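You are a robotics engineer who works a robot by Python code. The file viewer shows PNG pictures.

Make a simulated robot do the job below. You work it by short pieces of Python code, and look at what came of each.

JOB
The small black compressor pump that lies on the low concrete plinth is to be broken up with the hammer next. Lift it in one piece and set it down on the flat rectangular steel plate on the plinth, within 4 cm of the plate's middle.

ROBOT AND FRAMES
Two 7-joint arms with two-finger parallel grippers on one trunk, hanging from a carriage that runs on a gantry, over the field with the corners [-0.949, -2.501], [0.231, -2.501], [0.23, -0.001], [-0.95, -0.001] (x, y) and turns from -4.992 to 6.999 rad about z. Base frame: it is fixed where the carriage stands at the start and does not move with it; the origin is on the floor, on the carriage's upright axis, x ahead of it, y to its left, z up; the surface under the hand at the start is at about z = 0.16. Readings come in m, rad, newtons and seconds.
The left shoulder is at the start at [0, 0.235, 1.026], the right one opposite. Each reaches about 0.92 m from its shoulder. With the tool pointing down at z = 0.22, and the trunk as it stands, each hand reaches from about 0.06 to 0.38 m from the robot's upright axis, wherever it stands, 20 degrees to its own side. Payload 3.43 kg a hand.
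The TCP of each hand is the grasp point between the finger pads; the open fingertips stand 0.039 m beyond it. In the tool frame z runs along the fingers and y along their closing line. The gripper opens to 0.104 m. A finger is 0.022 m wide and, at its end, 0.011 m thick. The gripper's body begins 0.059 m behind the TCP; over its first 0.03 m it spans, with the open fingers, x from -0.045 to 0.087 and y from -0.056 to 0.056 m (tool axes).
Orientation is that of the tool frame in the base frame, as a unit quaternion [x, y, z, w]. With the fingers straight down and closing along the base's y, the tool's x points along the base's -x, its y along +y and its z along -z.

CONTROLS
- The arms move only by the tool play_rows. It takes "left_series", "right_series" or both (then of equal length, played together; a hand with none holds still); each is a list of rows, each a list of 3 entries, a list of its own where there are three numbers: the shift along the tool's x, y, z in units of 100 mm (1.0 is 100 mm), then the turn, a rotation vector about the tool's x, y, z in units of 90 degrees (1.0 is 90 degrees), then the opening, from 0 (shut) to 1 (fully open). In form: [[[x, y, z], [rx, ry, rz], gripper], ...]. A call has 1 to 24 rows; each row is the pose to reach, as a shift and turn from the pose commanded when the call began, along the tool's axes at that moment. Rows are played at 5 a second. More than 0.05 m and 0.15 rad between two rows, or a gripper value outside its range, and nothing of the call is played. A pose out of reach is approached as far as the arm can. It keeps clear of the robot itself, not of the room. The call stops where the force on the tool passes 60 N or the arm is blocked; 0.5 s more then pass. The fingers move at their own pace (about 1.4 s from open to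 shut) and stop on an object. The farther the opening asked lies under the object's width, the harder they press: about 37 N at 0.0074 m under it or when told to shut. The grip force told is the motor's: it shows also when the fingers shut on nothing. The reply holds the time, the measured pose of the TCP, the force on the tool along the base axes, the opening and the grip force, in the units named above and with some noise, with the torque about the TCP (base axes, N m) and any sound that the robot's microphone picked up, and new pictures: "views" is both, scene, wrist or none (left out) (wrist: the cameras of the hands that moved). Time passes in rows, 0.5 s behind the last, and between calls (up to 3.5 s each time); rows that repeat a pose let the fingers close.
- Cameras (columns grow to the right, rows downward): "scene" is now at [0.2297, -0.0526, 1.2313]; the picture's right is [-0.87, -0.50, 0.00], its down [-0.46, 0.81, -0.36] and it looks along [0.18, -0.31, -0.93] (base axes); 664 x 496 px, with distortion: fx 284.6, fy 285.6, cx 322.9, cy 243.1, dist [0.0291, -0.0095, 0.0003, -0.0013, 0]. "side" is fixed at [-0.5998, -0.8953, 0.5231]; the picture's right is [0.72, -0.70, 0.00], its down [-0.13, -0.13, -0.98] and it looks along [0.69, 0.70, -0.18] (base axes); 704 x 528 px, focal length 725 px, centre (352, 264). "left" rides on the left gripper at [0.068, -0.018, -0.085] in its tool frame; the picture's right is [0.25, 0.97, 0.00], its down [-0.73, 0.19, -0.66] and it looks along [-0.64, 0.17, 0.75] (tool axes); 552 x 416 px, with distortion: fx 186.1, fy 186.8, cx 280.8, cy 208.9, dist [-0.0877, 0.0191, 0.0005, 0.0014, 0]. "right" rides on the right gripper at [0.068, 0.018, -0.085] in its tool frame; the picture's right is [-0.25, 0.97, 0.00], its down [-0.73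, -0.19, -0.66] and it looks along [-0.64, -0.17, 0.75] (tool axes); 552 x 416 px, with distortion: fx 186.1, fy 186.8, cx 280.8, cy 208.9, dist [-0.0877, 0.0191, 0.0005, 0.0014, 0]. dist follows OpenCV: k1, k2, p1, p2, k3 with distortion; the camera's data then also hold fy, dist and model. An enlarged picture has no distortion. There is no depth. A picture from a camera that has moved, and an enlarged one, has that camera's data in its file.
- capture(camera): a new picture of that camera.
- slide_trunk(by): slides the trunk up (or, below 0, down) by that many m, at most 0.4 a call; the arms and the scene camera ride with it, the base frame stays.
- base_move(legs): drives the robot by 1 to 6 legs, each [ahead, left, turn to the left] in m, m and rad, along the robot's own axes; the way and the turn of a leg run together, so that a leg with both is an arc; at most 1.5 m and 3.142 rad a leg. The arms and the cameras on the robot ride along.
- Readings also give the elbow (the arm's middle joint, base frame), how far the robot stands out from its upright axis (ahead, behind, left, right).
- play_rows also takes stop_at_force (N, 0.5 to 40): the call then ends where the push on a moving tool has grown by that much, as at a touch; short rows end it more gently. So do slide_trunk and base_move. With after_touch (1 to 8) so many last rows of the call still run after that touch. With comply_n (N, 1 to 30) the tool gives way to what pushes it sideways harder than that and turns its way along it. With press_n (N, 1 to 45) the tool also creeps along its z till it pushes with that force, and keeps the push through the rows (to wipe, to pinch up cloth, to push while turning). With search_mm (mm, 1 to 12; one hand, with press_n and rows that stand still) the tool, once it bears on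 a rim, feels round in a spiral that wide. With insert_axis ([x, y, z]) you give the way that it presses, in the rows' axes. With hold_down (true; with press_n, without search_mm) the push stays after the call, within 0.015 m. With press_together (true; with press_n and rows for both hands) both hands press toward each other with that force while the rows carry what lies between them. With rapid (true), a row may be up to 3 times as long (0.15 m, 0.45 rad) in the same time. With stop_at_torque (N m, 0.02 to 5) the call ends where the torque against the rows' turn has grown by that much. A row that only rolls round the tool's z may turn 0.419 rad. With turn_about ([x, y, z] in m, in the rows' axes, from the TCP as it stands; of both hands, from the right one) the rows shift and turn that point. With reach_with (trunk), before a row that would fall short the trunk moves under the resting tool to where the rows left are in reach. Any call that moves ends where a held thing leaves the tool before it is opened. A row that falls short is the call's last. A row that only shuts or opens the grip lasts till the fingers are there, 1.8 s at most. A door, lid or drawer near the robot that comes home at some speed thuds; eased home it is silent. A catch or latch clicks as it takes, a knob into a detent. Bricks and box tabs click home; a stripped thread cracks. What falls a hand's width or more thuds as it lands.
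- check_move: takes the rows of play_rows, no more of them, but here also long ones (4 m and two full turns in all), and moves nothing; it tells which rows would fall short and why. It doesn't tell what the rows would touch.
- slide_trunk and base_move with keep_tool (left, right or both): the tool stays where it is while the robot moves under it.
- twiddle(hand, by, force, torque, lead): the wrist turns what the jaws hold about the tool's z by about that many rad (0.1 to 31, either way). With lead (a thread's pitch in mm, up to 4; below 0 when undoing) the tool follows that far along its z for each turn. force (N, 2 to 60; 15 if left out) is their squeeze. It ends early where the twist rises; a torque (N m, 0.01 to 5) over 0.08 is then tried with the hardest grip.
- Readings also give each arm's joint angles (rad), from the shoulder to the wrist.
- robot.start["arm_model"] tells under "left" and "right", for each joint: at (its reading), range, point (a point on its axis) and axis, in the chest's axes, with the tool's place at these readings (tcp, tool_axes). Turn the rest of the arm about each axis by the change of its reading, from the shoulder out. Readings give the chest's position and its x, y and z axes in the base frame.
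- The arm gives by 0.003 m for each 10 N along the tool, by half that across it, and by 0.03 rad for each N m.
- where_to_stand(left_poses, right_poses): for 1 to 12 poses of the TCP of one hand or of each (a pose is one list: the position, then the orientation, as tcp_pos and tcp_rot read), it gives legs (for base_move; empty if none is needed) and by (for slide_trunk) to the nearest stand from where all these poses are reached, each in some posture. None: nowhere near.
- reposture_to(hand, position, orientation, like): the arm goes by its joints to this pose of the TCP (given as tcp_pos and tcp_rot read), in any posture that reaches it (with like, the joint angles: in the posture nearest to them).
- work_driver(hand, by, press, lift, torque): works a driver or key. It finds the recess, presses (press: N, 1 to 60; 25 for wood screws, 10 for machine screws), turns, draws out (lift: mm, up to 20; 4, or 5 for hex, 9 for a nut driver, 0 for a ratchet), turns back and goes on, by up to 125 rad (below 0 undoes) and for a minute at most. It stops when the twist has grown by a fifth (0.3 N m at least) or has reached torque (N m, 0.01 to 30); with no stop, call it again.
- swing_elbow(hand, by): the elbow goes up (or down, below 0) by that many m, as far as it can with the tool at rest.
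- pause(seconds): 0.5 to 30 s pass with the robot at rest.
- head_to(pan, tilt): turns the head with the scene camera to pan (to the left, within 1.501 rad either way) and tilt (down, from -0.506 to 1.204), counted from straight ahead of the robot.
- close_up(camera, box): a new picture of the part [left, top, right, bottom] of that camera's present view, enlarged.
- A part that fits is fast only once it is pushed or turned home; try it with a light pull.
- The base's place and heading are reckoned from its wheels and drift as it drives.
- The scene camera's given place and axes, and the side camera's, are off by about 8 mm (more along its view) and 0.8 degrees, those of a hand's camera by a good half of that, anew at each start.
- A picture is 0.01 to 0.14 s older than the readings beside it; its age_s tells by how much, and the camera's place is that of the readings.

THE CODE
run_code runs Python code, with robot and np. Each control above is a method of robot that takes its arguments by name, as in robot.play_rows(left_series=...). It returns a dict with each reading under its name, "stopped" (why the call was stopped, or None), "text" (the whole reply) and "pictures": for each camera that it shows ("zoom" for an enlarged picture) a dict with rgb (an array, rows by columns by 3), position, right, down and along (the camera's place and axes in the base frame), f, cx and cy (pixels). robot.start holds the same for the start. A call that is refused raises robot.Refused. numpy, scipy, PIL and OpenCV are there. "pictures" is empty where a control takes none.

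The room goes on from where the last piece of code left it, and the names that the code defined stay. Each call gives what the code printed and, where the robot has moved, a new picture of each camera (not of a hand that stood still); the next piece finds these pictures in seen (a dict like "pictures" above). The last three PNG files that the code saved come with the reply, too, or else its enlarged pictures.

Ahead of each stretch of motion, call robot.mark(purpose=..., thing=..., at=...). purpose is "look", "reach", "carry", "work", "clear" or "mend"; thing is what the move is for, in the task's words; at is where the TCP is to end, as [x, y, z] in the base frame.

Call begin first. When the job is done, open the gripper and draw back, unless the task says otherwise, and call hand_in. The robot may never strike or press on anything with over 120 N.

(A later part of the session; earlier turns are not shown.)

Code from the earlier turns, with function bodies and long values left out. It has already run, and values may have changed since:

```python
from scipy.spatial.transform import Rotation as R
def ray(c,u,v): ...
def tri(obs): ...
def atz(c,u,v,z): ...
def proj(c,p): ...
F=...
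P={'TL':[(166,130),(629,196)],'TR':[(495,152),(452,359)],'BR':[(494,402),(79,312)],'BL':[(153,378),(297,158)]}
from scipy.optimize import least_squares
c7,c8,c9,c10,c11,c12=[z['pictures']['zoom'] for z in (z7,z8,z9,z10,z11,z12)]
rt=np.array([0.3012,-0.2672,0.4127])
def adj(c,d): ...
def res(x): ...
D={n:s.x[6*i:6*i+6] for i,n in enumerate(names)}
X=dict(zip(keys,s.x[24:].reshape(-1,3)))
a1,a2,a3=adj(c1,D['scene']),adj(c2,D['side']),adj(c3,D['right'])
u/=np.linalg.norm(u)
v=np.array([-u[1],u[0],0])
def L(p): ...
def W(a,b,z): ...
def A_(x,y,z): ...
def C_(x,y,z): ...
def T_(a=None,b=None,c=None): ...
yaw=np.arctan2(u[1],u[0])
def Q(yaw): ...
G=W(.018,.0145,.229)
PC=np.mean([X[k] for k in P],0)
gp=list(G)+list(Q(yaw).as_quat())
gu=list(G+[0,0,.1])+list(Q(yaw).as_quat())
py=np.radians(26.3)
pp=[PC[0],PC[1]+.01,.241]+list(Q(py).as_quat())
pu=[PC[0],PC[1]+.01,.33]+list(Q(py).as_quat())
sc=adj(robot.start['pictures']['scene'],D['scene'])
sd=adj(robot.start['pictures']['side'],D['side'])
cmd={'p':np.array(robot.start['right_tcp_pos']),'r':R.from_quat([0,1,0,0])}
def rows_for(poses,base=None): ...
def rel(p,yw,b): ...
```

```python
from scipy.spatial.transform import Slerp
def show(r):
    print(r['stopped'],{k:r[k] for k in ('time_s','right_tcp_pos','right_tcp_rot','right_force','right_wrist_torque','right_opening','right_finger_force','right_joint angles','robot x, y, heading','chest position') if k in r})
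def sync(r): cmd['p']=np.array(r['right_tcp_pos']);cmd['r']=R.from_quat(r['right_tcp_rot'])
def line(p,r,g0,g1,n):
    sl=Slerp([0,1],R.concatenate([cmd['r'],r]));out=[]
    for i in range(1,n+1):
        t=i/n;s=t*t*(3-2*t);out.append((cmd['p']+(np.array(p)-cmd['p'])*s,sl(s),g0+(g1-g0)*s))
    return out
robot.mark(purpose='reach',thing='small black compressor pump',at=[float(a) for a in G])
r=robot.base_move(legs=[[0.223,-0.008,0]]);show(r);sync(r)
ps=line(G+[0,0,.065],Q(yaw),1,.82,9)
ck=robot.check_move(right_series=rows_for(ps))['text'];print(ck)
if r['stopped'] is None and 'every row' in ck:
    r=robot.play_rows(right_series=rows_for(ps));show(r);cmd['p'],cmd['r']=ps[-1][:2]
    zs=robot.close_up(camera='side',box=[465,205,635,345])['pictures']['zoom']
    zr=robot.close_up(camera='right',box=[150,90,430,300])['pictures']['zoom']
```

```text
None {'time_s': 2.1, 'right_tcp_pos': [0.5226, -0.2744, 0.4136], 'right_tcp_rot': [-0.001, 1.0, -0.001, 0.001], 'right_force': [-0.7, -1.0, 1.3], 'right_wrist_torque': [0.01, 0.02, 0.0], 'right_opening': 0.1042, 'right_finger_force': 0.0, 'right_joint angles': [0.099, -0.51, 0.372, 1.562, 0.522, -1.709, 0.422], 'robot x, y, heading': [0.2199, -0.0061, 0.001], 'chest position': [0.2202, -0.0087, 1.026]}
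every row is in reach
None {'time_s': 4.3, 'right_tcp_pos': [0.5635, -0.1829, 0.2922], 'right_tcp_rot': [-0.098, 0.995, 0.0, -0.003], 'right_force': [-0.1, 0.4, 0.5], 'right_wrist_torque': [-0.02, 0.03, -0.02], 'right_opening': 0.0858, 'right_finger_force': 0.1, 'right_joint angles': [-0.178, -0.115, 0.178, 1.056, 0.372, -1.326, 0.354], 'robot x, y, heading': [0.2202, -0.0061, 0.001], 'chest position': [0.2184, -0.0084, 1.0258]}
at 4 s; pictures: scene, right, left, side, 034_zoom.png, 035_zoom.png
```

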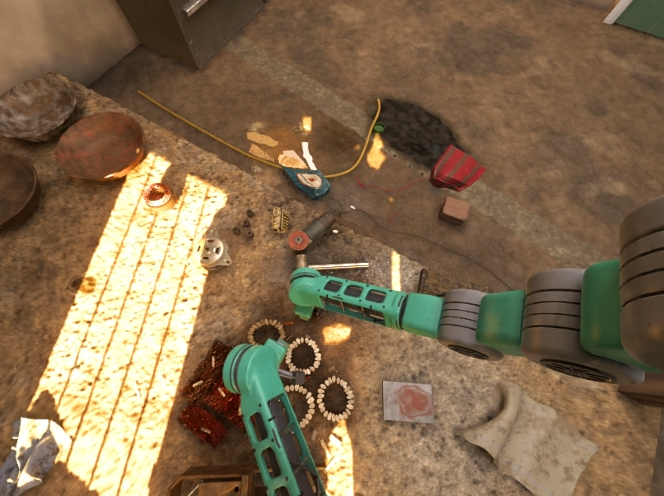

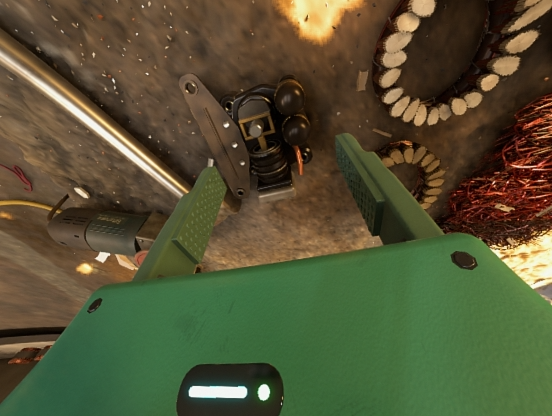

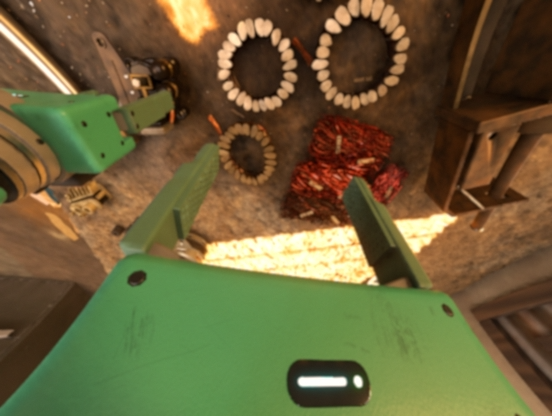

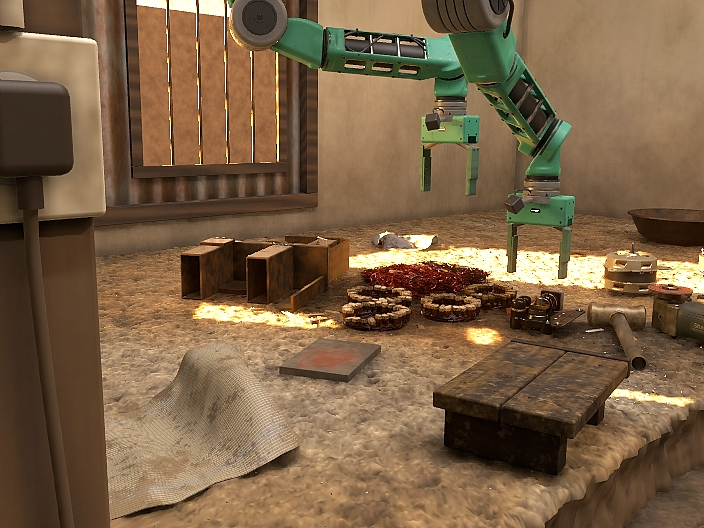

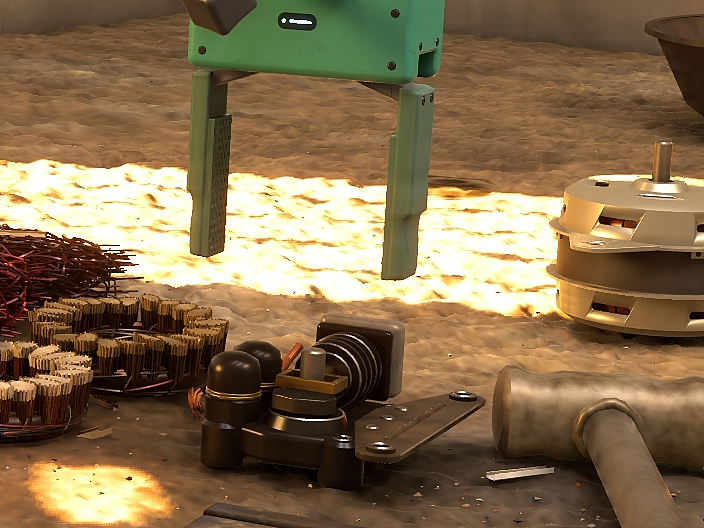

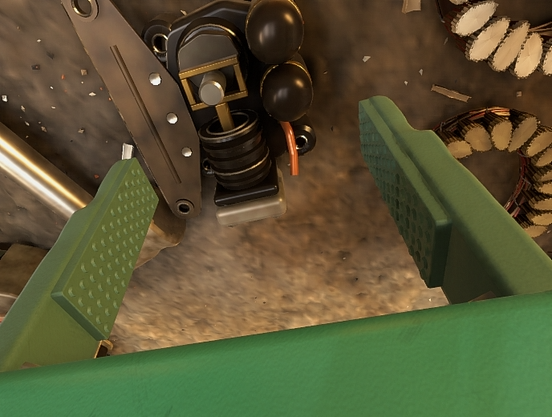

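```python
tp=np.array(r['right_tcp_pos']);tr=R.from_quat(r['right_tcp_rot'])
def adjR(c,tr):
    dR=tr*R.from_quat([0,1,0,0]).inv();d=D['right'];return adj(c,np.r_[dR.apply(d[:3]),dR.apply(d[3:])])
azs=adj(zs,D['side']);azr=adjR(zr,tr);h=r['right_opening']/2
for t,o1,o2 in (((.0105,h,.039),(208,257),(359,103)),((-.0105,h,.039),(223,251),(361,152)),((.0105,-h,.039),(381,278),(134,158)),((-.0105,-h,.039),None,(160,199))):
    p=tp+tr.apply(t);print(proj(azs,p),o1,proj(azr,p),o2)
for k,uv in (('pin',(211,93)),('holeA',(184,207)),('post',(160,43)),('riv1',(187,152)),('riv3',(155,79))):
    print(k,L(atz(azr,*uv,X[k][2]))-L(X[k]),L(tri([(azr,*uv),(a2,*F[k][1])])[0])-L(X[k]),L(tri([(azr,*uv),(a3,*F[k][2])])[0])-L(X[k]))
print(L(tp),L(cmd['p']),zr['position'],tp+tr.apply([.068,.018,-.085]))
```

```text
[209.4805 262.731 ] (208, 257) [351.6484  98.6763] (359, 103)
[225.6597 256.2238] (223, 251) [355.4027 149.4209] (361, 152)
[378.1063 283.9629] (381, 278) [139.442  152.6593] (134, 158)
[392.7143 276.9515] None [161.6224 194.0367] (160, 199)
pin [0.0001 0.0002 0.    ] [ 0.0002  0.0001 -0.0001] [ 0.0002 -0.     -0.0002]
holeA [-0.0005 -0.0001  0.    ] [-0.0006 -0.      0.0002] [-0.0009  0.0003  0.0005]
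post [-0.0005  0.0002  0.    ] [-0.0004  0.0001  0.0002] [-0.0005  0.0002  0.    ]
riv1 [ 0.0001 -0.0001  0.    ] [ 0.0001  0.     -0.    ] [ 0.0001 -0.      0.    ]
riv3 [-0.0003  0.0002 -0.    ] [-0.0002  0.     -0.    ] [-0.0003  0.      0.0003]
[0.0158 0.0141 0.2922] [0.018  0.0145 0.294 ] [ 0.4935 -0.1779  0.3791] [ 0.4938 -0.1785  0.3776]
at 4 s; pictures: none, as the robot has not moved
```

```python
def tipfit(c,craw,tr,h,obs):
    tp_=craw['position']-tr.apply([.068,.018,-.085])
    f=lambda x:np.concatenate([proj(c,tp_+tr.apply([sx*.0105+x[1],sy*h+x[2],x[0]]))-o for (sx,sy),o in zip(((1,1),(-1,1),(1,-1),(-1,-1)),obs)])
    s=least_squares(f,[.039,0,0]);return s.x,s.fun
print(tipfit(adj(c12,D['right']),c12,R.from_quat([0,1,0,0]),.0521,[(355,90),(356,135),(109,153),(131,190)]))
print(tipfit(azr,zr,tr,h,[(359,103),(361,152),(134,158),(160,199)]))
def zline(c,uv,xy):
    o,d=ray(c,*uv);t=(np.array(xy)[:2]-o[:2])@d[:2]/(d[:2]@d[:2]);return (o+t*d)[2]
a7=adj(c7,D['side'])
print(zline(a7,(178,171),rt+[-.02,.045,0]),zline(a7,(178,456),rt+[-.0105,.052,0]))
print(zline(azs,(202,49),tp-.02*u+.045*v),zline(azs,(208,257),tp-.0105*u+h*v))
```

```text
(array([0.0382, 0.0013, 0.0007]), array([-0.0812, -1.5888, -0.2536,  3.0729, -0.1337, -1.4446,  0.5333,
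        0.1167]))
(array([0.0337, 0.0011, 0.0003]), array([-0.8763, -1.9032,  0.392 ,  1.9282,  1.5124, -0.6958, -1.0216,
        0.9767]))
0.481434001089139 0.37399159392405157
0.3612011919261153 0.25615408464291717
at 4 s; pictures: none, as the robot has not moved
```

```python
G=W(.018,.0145,.2255)
robot.mark(purpose='reach',thing='small black compressor pump',at=[float(a) for a in G])
ps=line(G,Q(yaw),.82,.82,7)
r=robot.play_rows(right_series=rows_for(ps));show(r);cmd['p'],cmd['r']=ps[-1][:2]
print(L(np.array(r['right_tcp_pos'])))
if r['stopped'] is None and np.linalg.norm(r['right_force'])<5:
    r=robot.play_rows(right_series=[[[0,0,0],[0,0,0],0]]);show(r);print(r['text'])
zs=robot.close_up(camera='side',box=[480,250,610,348])['pictures']['zoom']
zr=robot.close_up(camera='right',box=[180,90,400,255])['pictures']['zoom']
```

```text
None {'time_s': 6.0, 'right_tcp_pos': [0.564, -0.1819, 0.2243], 'right_tcp_rot': [-0.098, 0.995, 0.0, -0.003], 'right_force': [-0.9, -0.9, 0.0], 'right_wrist_torque': [0.04, 0.0, 0.02], 'right_opening': 0.0858, 'right_finger_force': 0.0, 'right_joint angles': [-0.176, 0.168, 0.002, 0.691, 0.271, -1.011, 0.251], 'robot x, y, heading': [0.2202, -0.0061, 0.001], 'chest position': [0.2186, -0.0083, 1.0258]}
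[0.0164 0.0149 0.2243]
None {'time_s': 11.2, 'right_tcp_pos': [0.565, -0.1809, 0.2247], 'right_tcp_rot': [-0.099, 0.995, 0.001, 0.0], 'right_force': [0.4, -1.1, -0.7], 'right_wrist_torque': [-0.22, -0.08, -0.13], 'right_opening': 0.0644, 'right_finger_force': 36.7, 'right_joint angles': [-0.178, 0.162, 0.003, 0.696, 0.271, -1.005, 0.25], 'robot x, y, heading': [0.2202, -0.0061, 0.001], 'chest position': [0.2185, -0.0083, 1.0258]}
time_s: 11.2
left_tcp_pos: [0.5461, 0.0215, 0.4356]
left_tcp_rot: [-0.001, 1.0, 0.0, 0.001]
left_force: [-0.4, -0.1, -0.3]
left_mean force: [-0.05, -0.08, 0.11]
left_wrist_torque: [-0.01, 0.02, 0.01]
left_opening: 0.104
left_finger_force: 0.0
left_joint angles: [-0.562, -0.237, 0.332, 1.412, 0.572, -1.822, 1.134]
left_elbow: [0.2318, 0.2209, 0.7118]
right_tcp_pos: [0.565, -0.1809, 0.2247]
right_tcp_rot: [-0.099, 0.995, 0.001, 0.0]
right_force: [0.4, -1.1, -0.7]
right_mean force: [0.04, 0.12, -0.17]
right_wrist_torque: [-0.22, -0.08, -0.13]
right_opening: 0.0644
right_finger_force: 36.7
right_joint angles: [-0.178, 0.162, 0.003, 0.696, 0.271, -1.005, 0.25]
right_elbow: [0.3072, -0.2291, 0.7123]
right joints allow a turn about the tool's z of: [2.793, -3.142]
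trunk travel left (down, up): [-0.039, 0.601]
robot x, y, heading: [0.2202, -0.0061, 0.001]
stands out: [0.404, 0.113, 0.334, 0.318]
chest position: [0.2185, -0.0083, 1.0258]
chest axes: [[1.0, 0.0015, 0.0], [-0.0015, 1.0, 0.0], [0.0, 0.0, 1.0]]
head pan, tilt: [-1.049, 1.201]
at 13 s; pictures: scene, right, side, 039_zoom.png, 040_zoom.png
```

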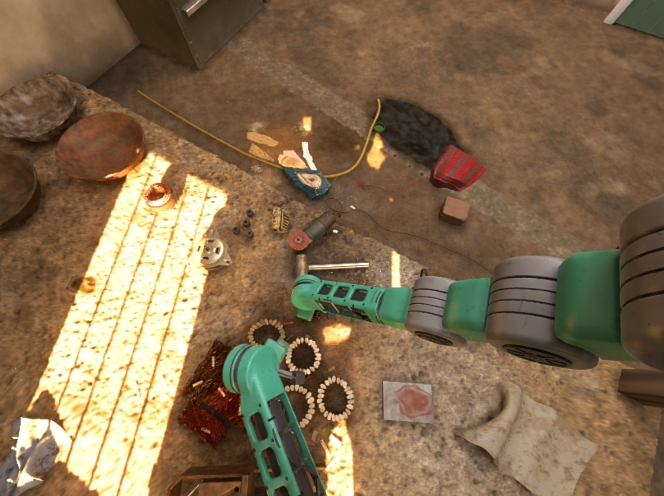

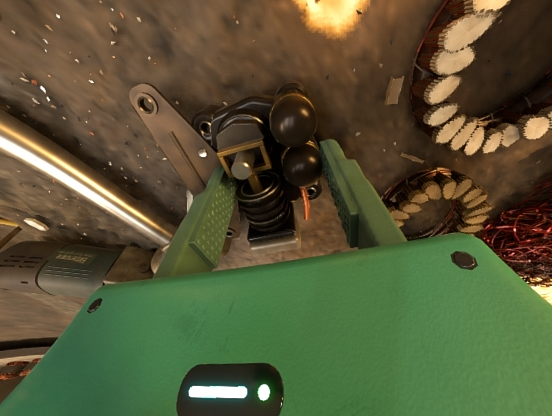

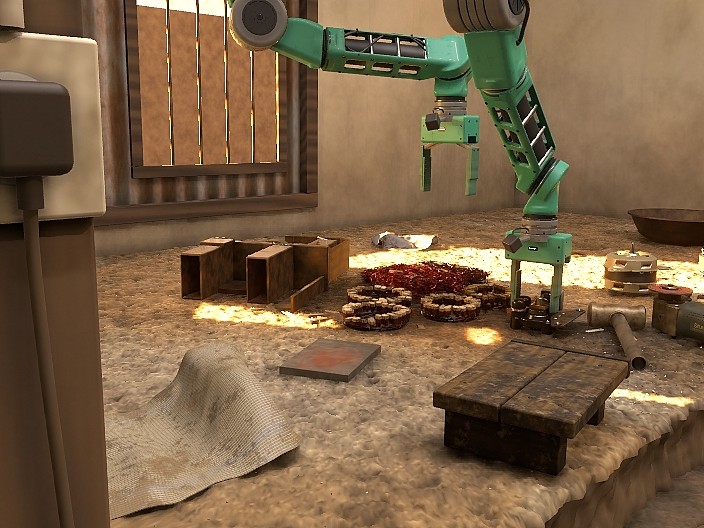

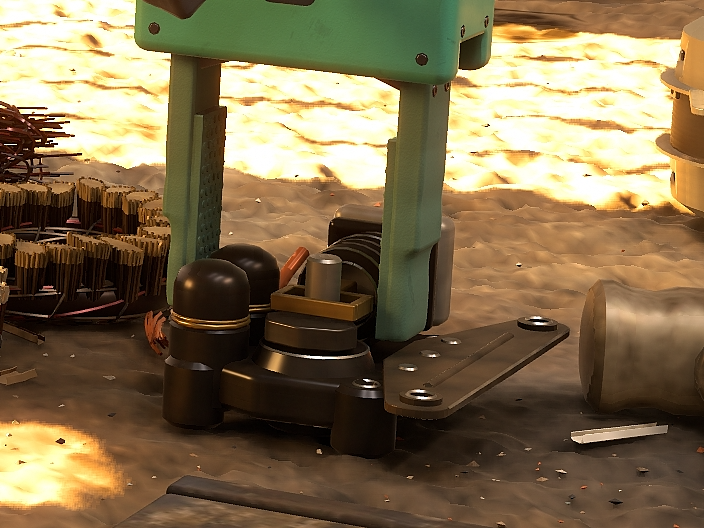

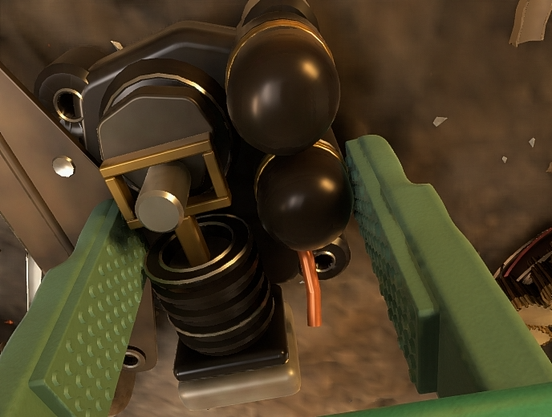

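```python
zr0=zr
robot.mark(purpose='carry',thing='small black compressor pump',at=[0.137,-0.075,0.238])
ps=[]
for i in range(1,11):
    t=i/10;s=t*t*(3-2*t);ps.append((G+np.array([0,0,.08*s])+np.array([-.03,.004,0])*s*s,Q(yaw),0))
r=robot.play_rows(right_series=rows_for(ps));show(r);cmd['p'],cmd['r']=ps[-1][:2]
zs=robot.close_up(camera='side',box=[460,215,630,343])['pictures']['zoom']
zr=robot.close_up(camera='right',box=[180,90,400,255])['pictures']['zoom']
zp=robot.close_up(camera='scene',box=[365,365,455,435])['pictures']['zoom']
```

```text
None {'time_s': 16.4, 'right_tcp_pos': [0.5317, -0.1776, 0.3021], 'right_tcp_rot': [-0.098, 0.995, 0.003, -0.001], 'right_force': [-1.3, -0.4, -15.6], 'right_wrist_torque': [0.15, 0.09, 0.0], 'right_opening': 0.0644, 'right_finger_force': 36.7, 'right_joint angles': [-0.201, -0.25, 0.225, 1.166, 0.389, -1.351, 0.384], 'robot x, y, heading': [0.2202, -0.006, 0.001], 'chest position': [0.2169, -0.0089, 1.0259]}
at 19 s; pictures: scene, right, side, 043_zoom.png, 044_zoom.png, 045_zoom.png
```

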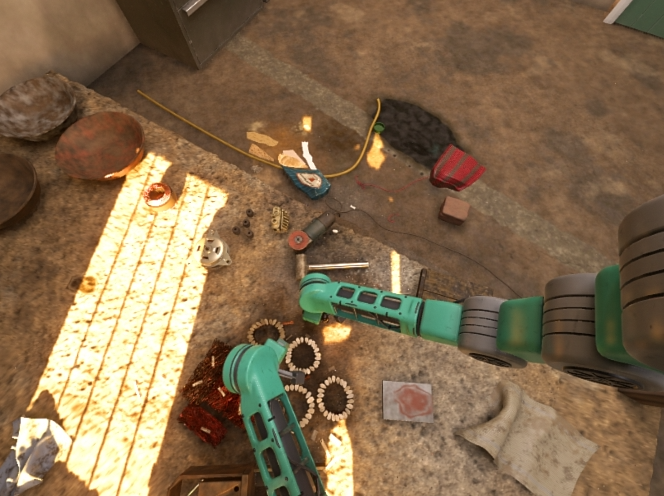

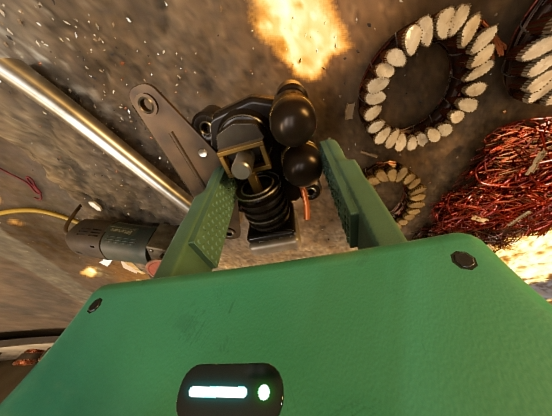

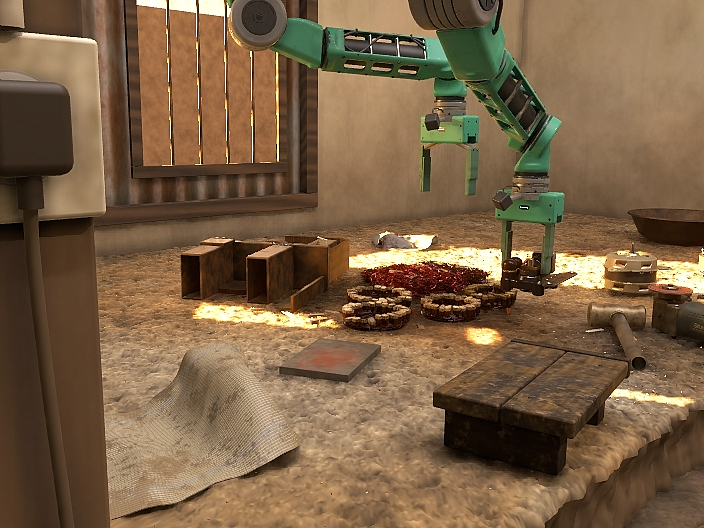

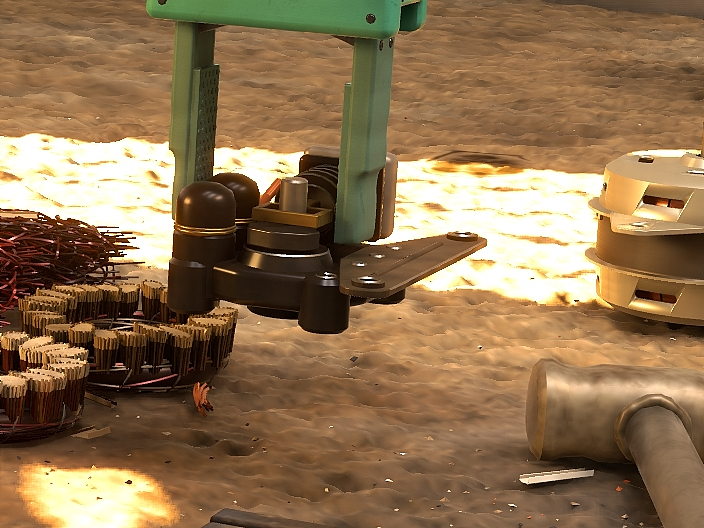

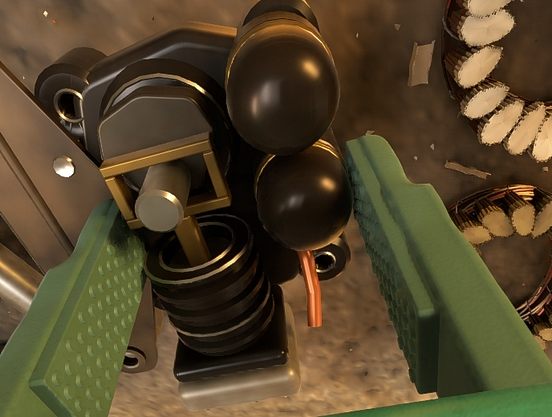

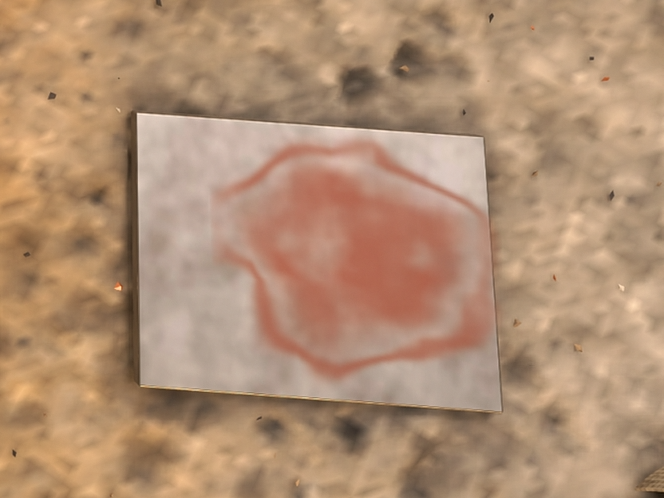

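```python
v2=np.array([-np.sin(py),np.cos(py),0]);T=PC+.012*v2;T[2]=.237
robot.mark(purpose='carry',thing='small black compressor pump',at=[float(a) for a in T])
r=robot.base_move(legs=[[-0.28,0,0]]);show(r)
if r['stopped'] is None and r['right_force'][2]<-10:
    cmd['p']=cmd['p']+np.array([r['robot x, y, heading'][0]-.2202,r['robot x, y, heading'][1]+.006,0]);cmd['r']=Q(yaw+r['robot x, y, heading'][2]-.001)
    print(cmd['p'])
    p0=cmd['p'].copy();ps=[];n=13
    for i in range(1,n+1):
        t=i/n;s=t*t*(3-2*t);p=p0+(T-p0)*s;p[2]=p0[2]+(.258-p0[2])*s**2.5;ps.append((p,Q(yaw+(py-yaw)*s),0))
    ck=robot.check_move(right_series=rows_for(ps+[(T-[0,0,.005],Q(py),0)]))['text'];print(ck)
    if 'every row' in ck:
        r=robot.play_rows(right_series=rows_for(ps));show(r);cmd['p'],cmd['r']=ps[-1][:2]
zs=robot.close_up(camera='side',box=[245,265,415,393])['pictures']['zoom']
zr=robot.close_up(camera='right',box=[110,20,450,275])['pictures']['zoom']
```

```text
None {'time_s': 22.3, 'right_tcp_pos': [0.2448, -0.179, 0.2998], 'right_tcp_rot': [-0.098, 0.995, 0.003, -0.002], 'right_force': [-1.5, -0.5, -14.4], 'right_wrist_torque': [0.14, 0.04, 0.01], 'right_opening': 0.0644, 'right_finger_force': 36.6, 'right_joint angles': [-0.202, -0.248, 0.225, 1.164, 0.387, -1.349, 0.384], 'robot x, y, heading': [-0.065, -0.014, 0.0], 'chest position': [-0.0667, -0.0086, 1.0263]}
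[ 0.2504 -0.186   0.3055]
every row is in reach
None {'time_s': 26.4, 'right_tcp_pos': [0.1306, -0.0666, 0.2512], 'right_tcp_rot': [-0.225, 0.974, 0.004, -0.003], 'right_force': [-0.1, -1.1, -14.0], 'right_wrist_torque': [0.14, 0.12, 0.01], 'right_opening': 0.0644, 'right_finger_force': 36.2, 'right_joint angles': [-0.724, -0.283, 0.166, 1.1, 0.323, -1.152, 0.579], 'robot x, y, heading': [-0.0652, -0.014, 0.0], 'chest position': [-0.0668, -0.0097, 1.0261]}
at 28 s; pictures: scene, right, left, side, 050_zoom.png, 051_zoom.png
```

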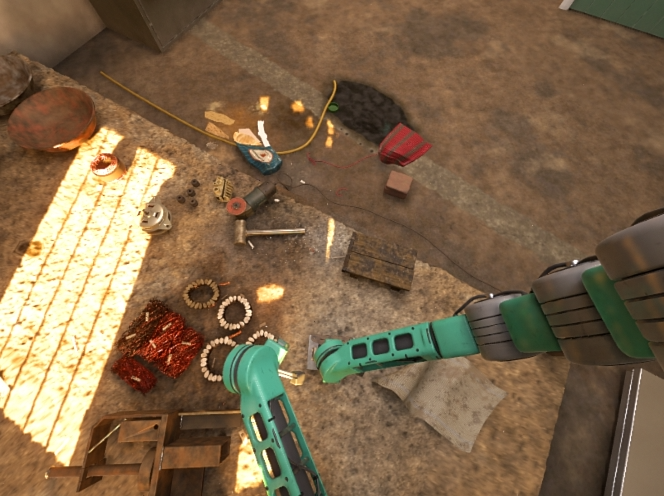

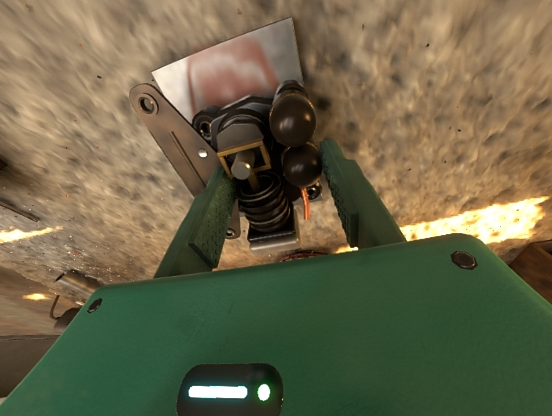

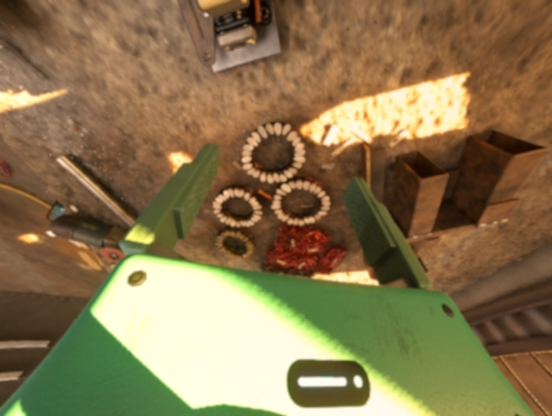

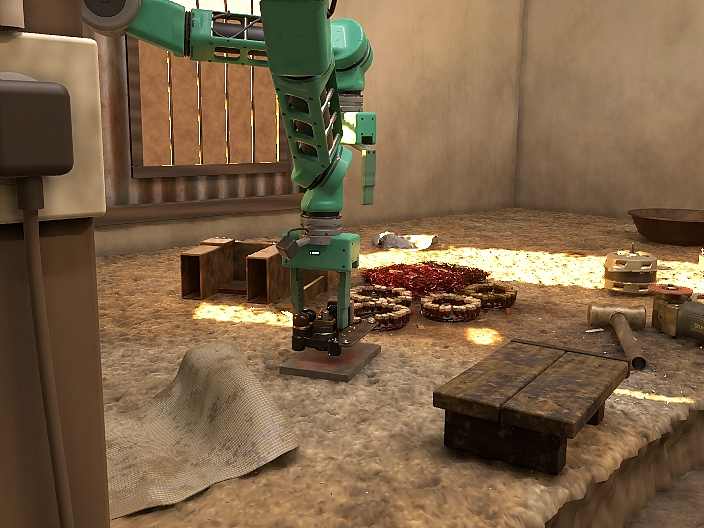

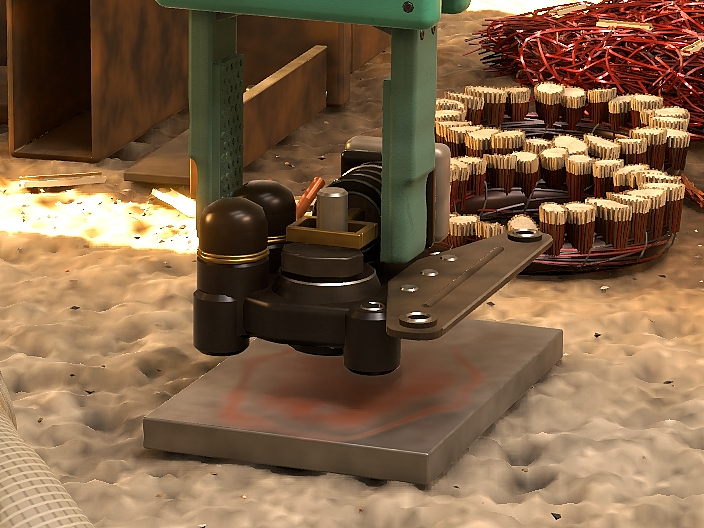

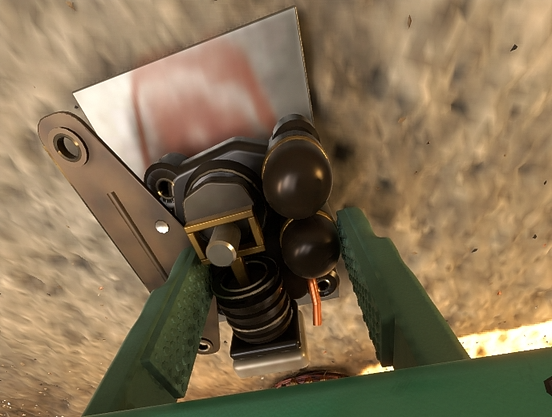

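```python
tp=np.array(r['right_tcp_pos']);tr=R.from_quat(r['right_tcp_rot'])
azs=adj(zs,D['side']);azr=adjR(zr,tr);u2=np.array([np.cos(py),np.sin(py),0])
def PL(p): q=p-PC;return np.array([q@u2,q@v2,p[2]])
print('corners',PL(atz(azr,73,92,.1715)),PL(atz(azr,296,7,.1715)),PL(X['TR']),PL(X['BR']))
print('tcp',PL(tp))
for k,a,b in (('pin',(221,253),(332,191)),('holeB',(68,147),(418,318)),('riv3',(162,227),(408,288))):
    p,e=tri([(azr,*a),(azs,*b)]);print(k,PL(p),e,'body point',PL(p)-L(X[k])+[.018,.002,0])
```

```text
corners [-0.0798 -0.0562  0.1715] [-0.0797  0.0522  0.1715] [-0.0795 -0.0546  0.1716] [-0.0792  0.0549  0.1716]
tcp [0.0002 0.0205 0.2512]
pin [-0.0182  0.0054  0.2467] [0.0004, 0.0004] body point [-0.0002  0.0074  0.0291]
holeB [-0.0618 -0.0448  0.2155] [0.0006, 0.0006] body point [0.0007 0.0082 0.0287]
riv3 [-0.0231 -0.0271  0.2143] [0.001, 0.001] body point [0.0001 0.0084 0.0289]
at 28 s; pictures: none, as the robot has not moved
```

```python
robot.mark(purpose='carry',thing='small black compressor pump',at=[float(a) for a in tp-.008*v2-[0,0,.0165]])
p0=cmd['p'].copy()
dz=[.002,.005,.008,.011,.0135,.0155,.017,.0185,.020,.0215,.023,.0245];dv=[.0015,.004,.0065,.008]+[.008]*8
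ps=[(p0-b*v2-[0,0,a],Q(py),0) for a,b in zip(dz,dv)]
r=robot.play_rows(right_series=rows_for(ps),stop_at_force=11);print(r['text'])
zs=robot.close_up(camera='side',box=[245,265,415,393])['pictures']['zoom']
```

```text
time_s: 32.1
left_tcp_pos: [0.2614, 0.0194, 0.4358]
left_tcp_rot: [-0.001, 1.0, 0.0, 0.001]
left_force: [0.1, -0.1, -0.1]
left_wrist_torque: [-0.01, 0.0, 0.03]
left_opening: 0.104
left_finger_force: 0.1
left_joint angles: [-0.562, -0.237, 0.332, 1.412, 0.572, -1.822, 1.134]
left_elbow: [-0.0541, 0.2177, 0.7116]
right_tcp_pos: [0.1338, -0.0738, 0.2357]
right_tcp_rot: [-0.226, 0.974, 0.0, -0.001]
right_force: [-1.7, -2.6, 0.1]
right_wrist_torque: [-0.03, 0.07, -0.03]
right_opening: 0.0644
right_finger_force: 37.5
right_joint angles: [-0.705, -0.239, 0.14, 1.038, 0.302, -1.101, 0.546]
right_elbow: [-0.0786, -0.2558, 0.7033]
right joints allow a turn about the tool's z of: [2.443, -3.491]
trunk travel left (down, up): [-0.039, 0.601]
robot x, y, heading: [-0.0651, -0.014, 0.0]
stands out: [0.389, 0.114, 0.333, 0.342]
chest position: [-0.0668, -0.0096, 1.0262]
chest axes: [[1.0, 0.0014, -0.0003], [-0.0014, 1.0, -0.0006], [0.0003, 0.0006, 1.0]]
head pan, tilt: [-1.049, 1.201]
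stopped in row 12 (right hand): the force on the tool changed by as much as was asked; the commanded pose now lies on the row's line, as far along as the tool got
at 33 s; pictures: scene, right, side, 054_zoom.png
```

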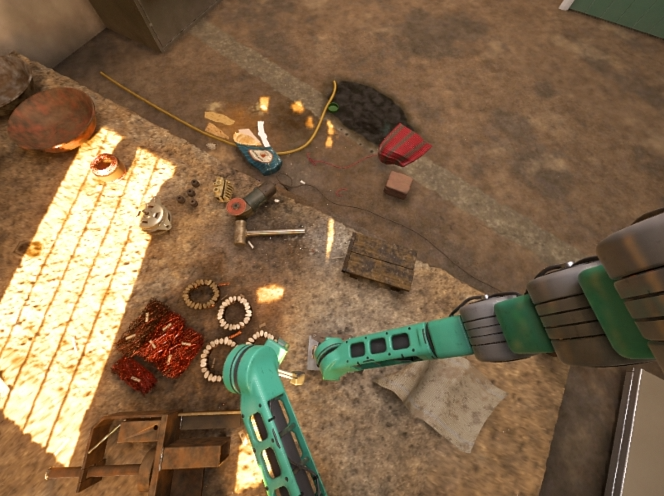

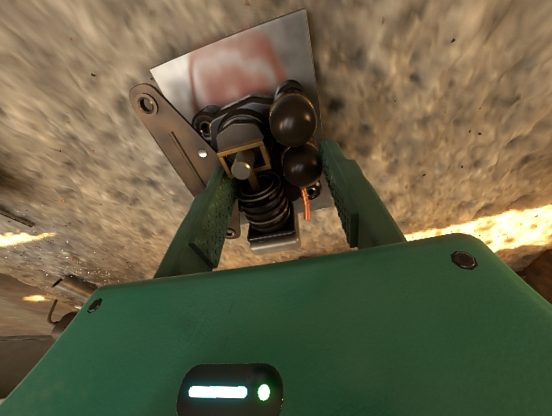

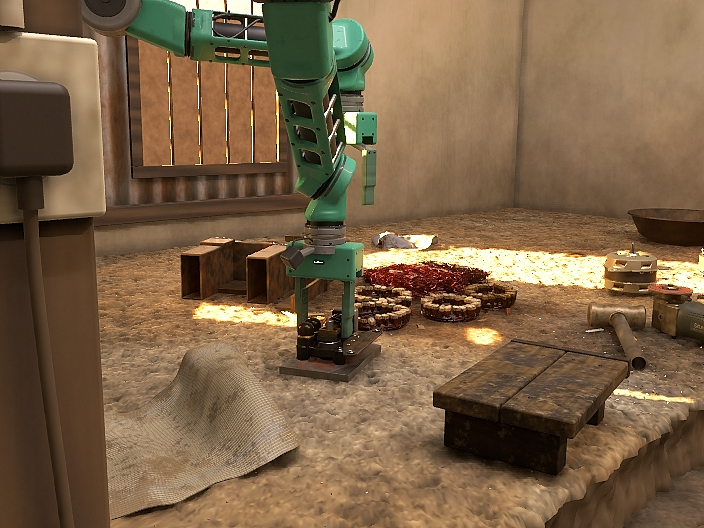

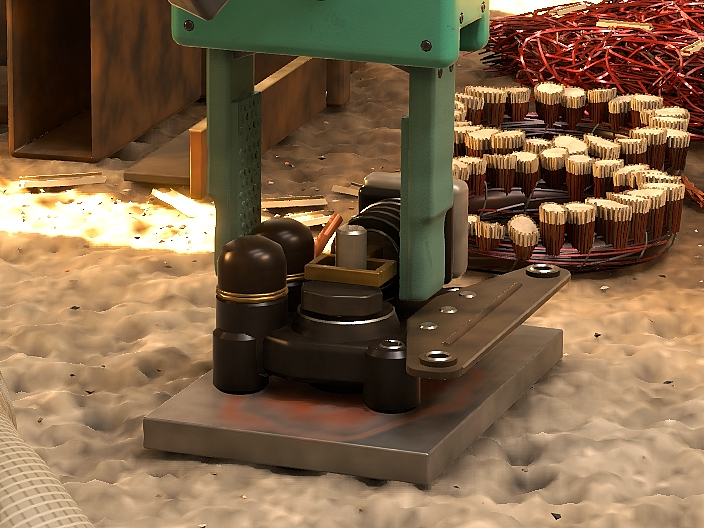

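```python
sync(r);p0=cmd['p'].copy();r0=cmd['r']
end=p0+[0.0,-.07,.16]
robot.mark(purpose='clear',thing='small black compressor pump',at=[float(a) for a in end])
ps=[(p0,r0,.82)];n=10
for i in range(1,n+1):
    t=i/n;s=t*t*(3-2*t);w=max(0,(s-.3)/.7);ps.append((p0+np.array([0,-.07*w*w,.16*s]),r0,.82+.18*w))
ck=robot.check_move(right_series=rows_for(ps))['text'];print(ck)
if 'every row' in ck:
    r=robot.play_rows(right_series=rows_for(ps));show(r)
zs=robot.close_up(camera='side',box=[245,265,415,393])['pictures']['zoom']
zl=robot.close_up(camera='left',box=[170,0,310,105])['pictures']['zoom']
zp=robot.close_up(camera='scene',box=[285,320,375,390])['pictures']['zoom']
```

```text
every row is in reach
None {'time_s': 37.8, 'right_tcp_pos': [0.1358, -0.1429, 0.3967], 'right_tcp_rot': [-0.225, 0.974, 0.004, -0.002], 'right_force': [0.1, 0.8, -0.4], 'right_wrist_torque': [-0.01, -0.02, 0.01], 'right_opening': 0.1035, 'right_finger_force': 0.0, 'right_joint angles': [-0.452, -0.745, 0.398, 1.662, 0.471, -1.571, 0.461], 'robot x, y, heading': [-0.0652, -0.014, 0.0], 'chest position': [-0.066, -0.0092, 1.0249]}
at 38 s; pictures: scene, right, side, 058_zoom.png, 059_zoom.png, 060_zoom.png
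```

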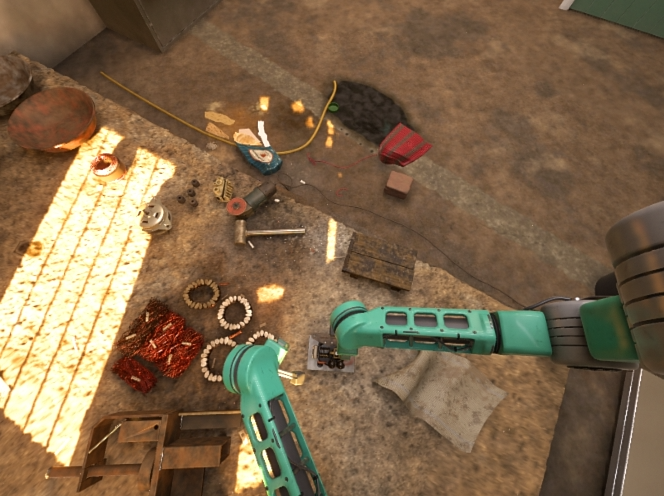

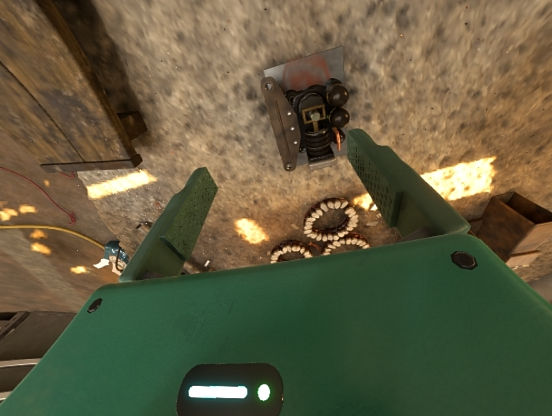

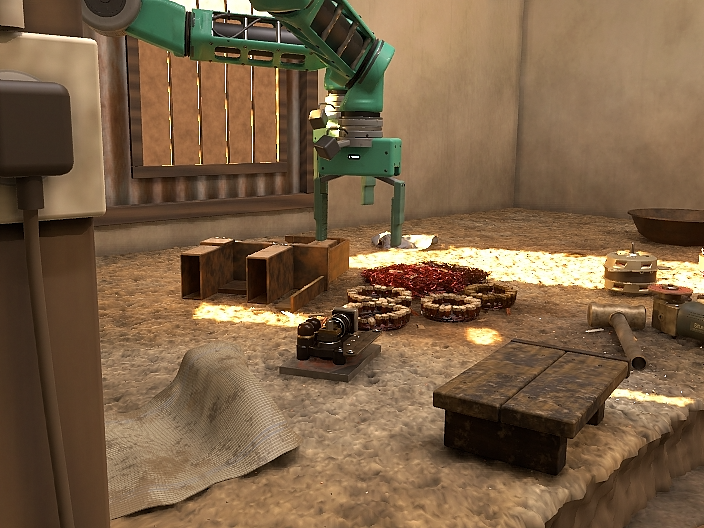

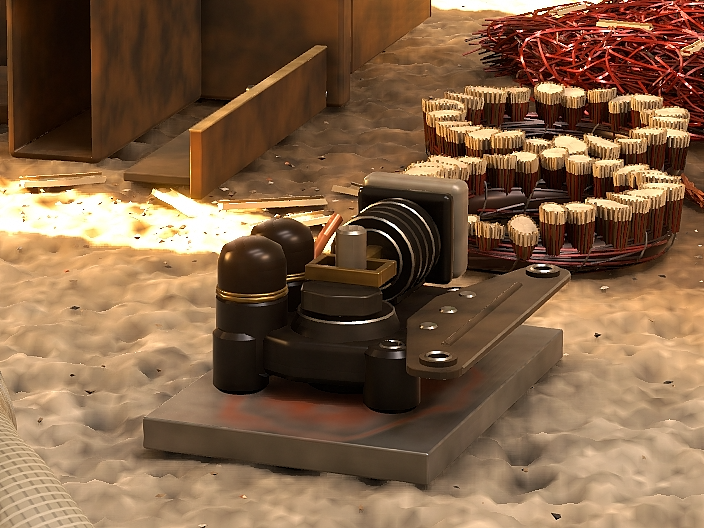

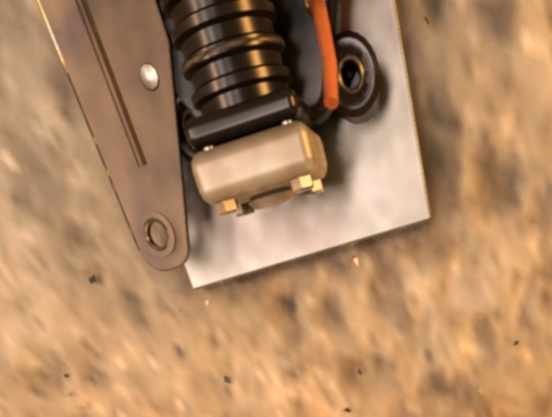

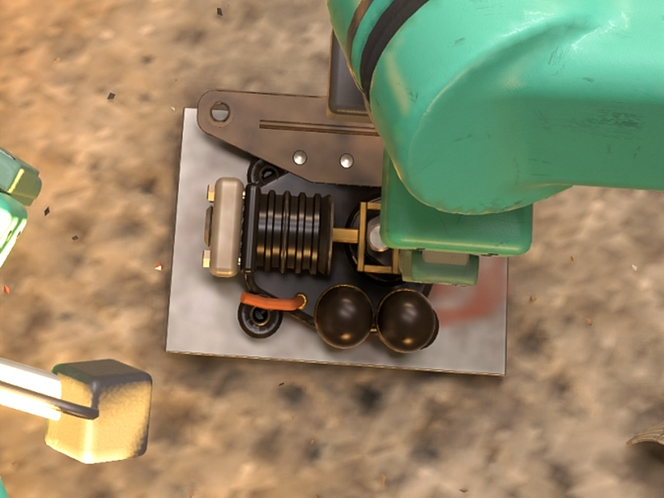

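```python
azs=adj(zs,D['side']);azp=adj(zp,D['scene'])
print('plate mid',PL((atz(azp,184,108,.1715)+atz(azp,505,375,.1715))/2))
for k,a,b in (('holeA',(220,112),(542,269)),('riv1',(299,157),(468,294))):
    p,e=tri([(azp,*a),(azs,*b)]);print(k,e,'pump middle off by',PL(p)-L(X[k])+[.018,.002,0])
```

```text
plate mid [-0.0001 -0.0001  0.1715]
holeA [0.0003, 0.0003] pump middle off by [0.001  0.0012 0.0147]
riv1 [0.0002, 0.0002] pump middle off by [0.0012 0.001  0.0147]
at 38 s; pictures: none, as the robot has not moved
```

Request:
hand_in()

```text
Handed in.
```

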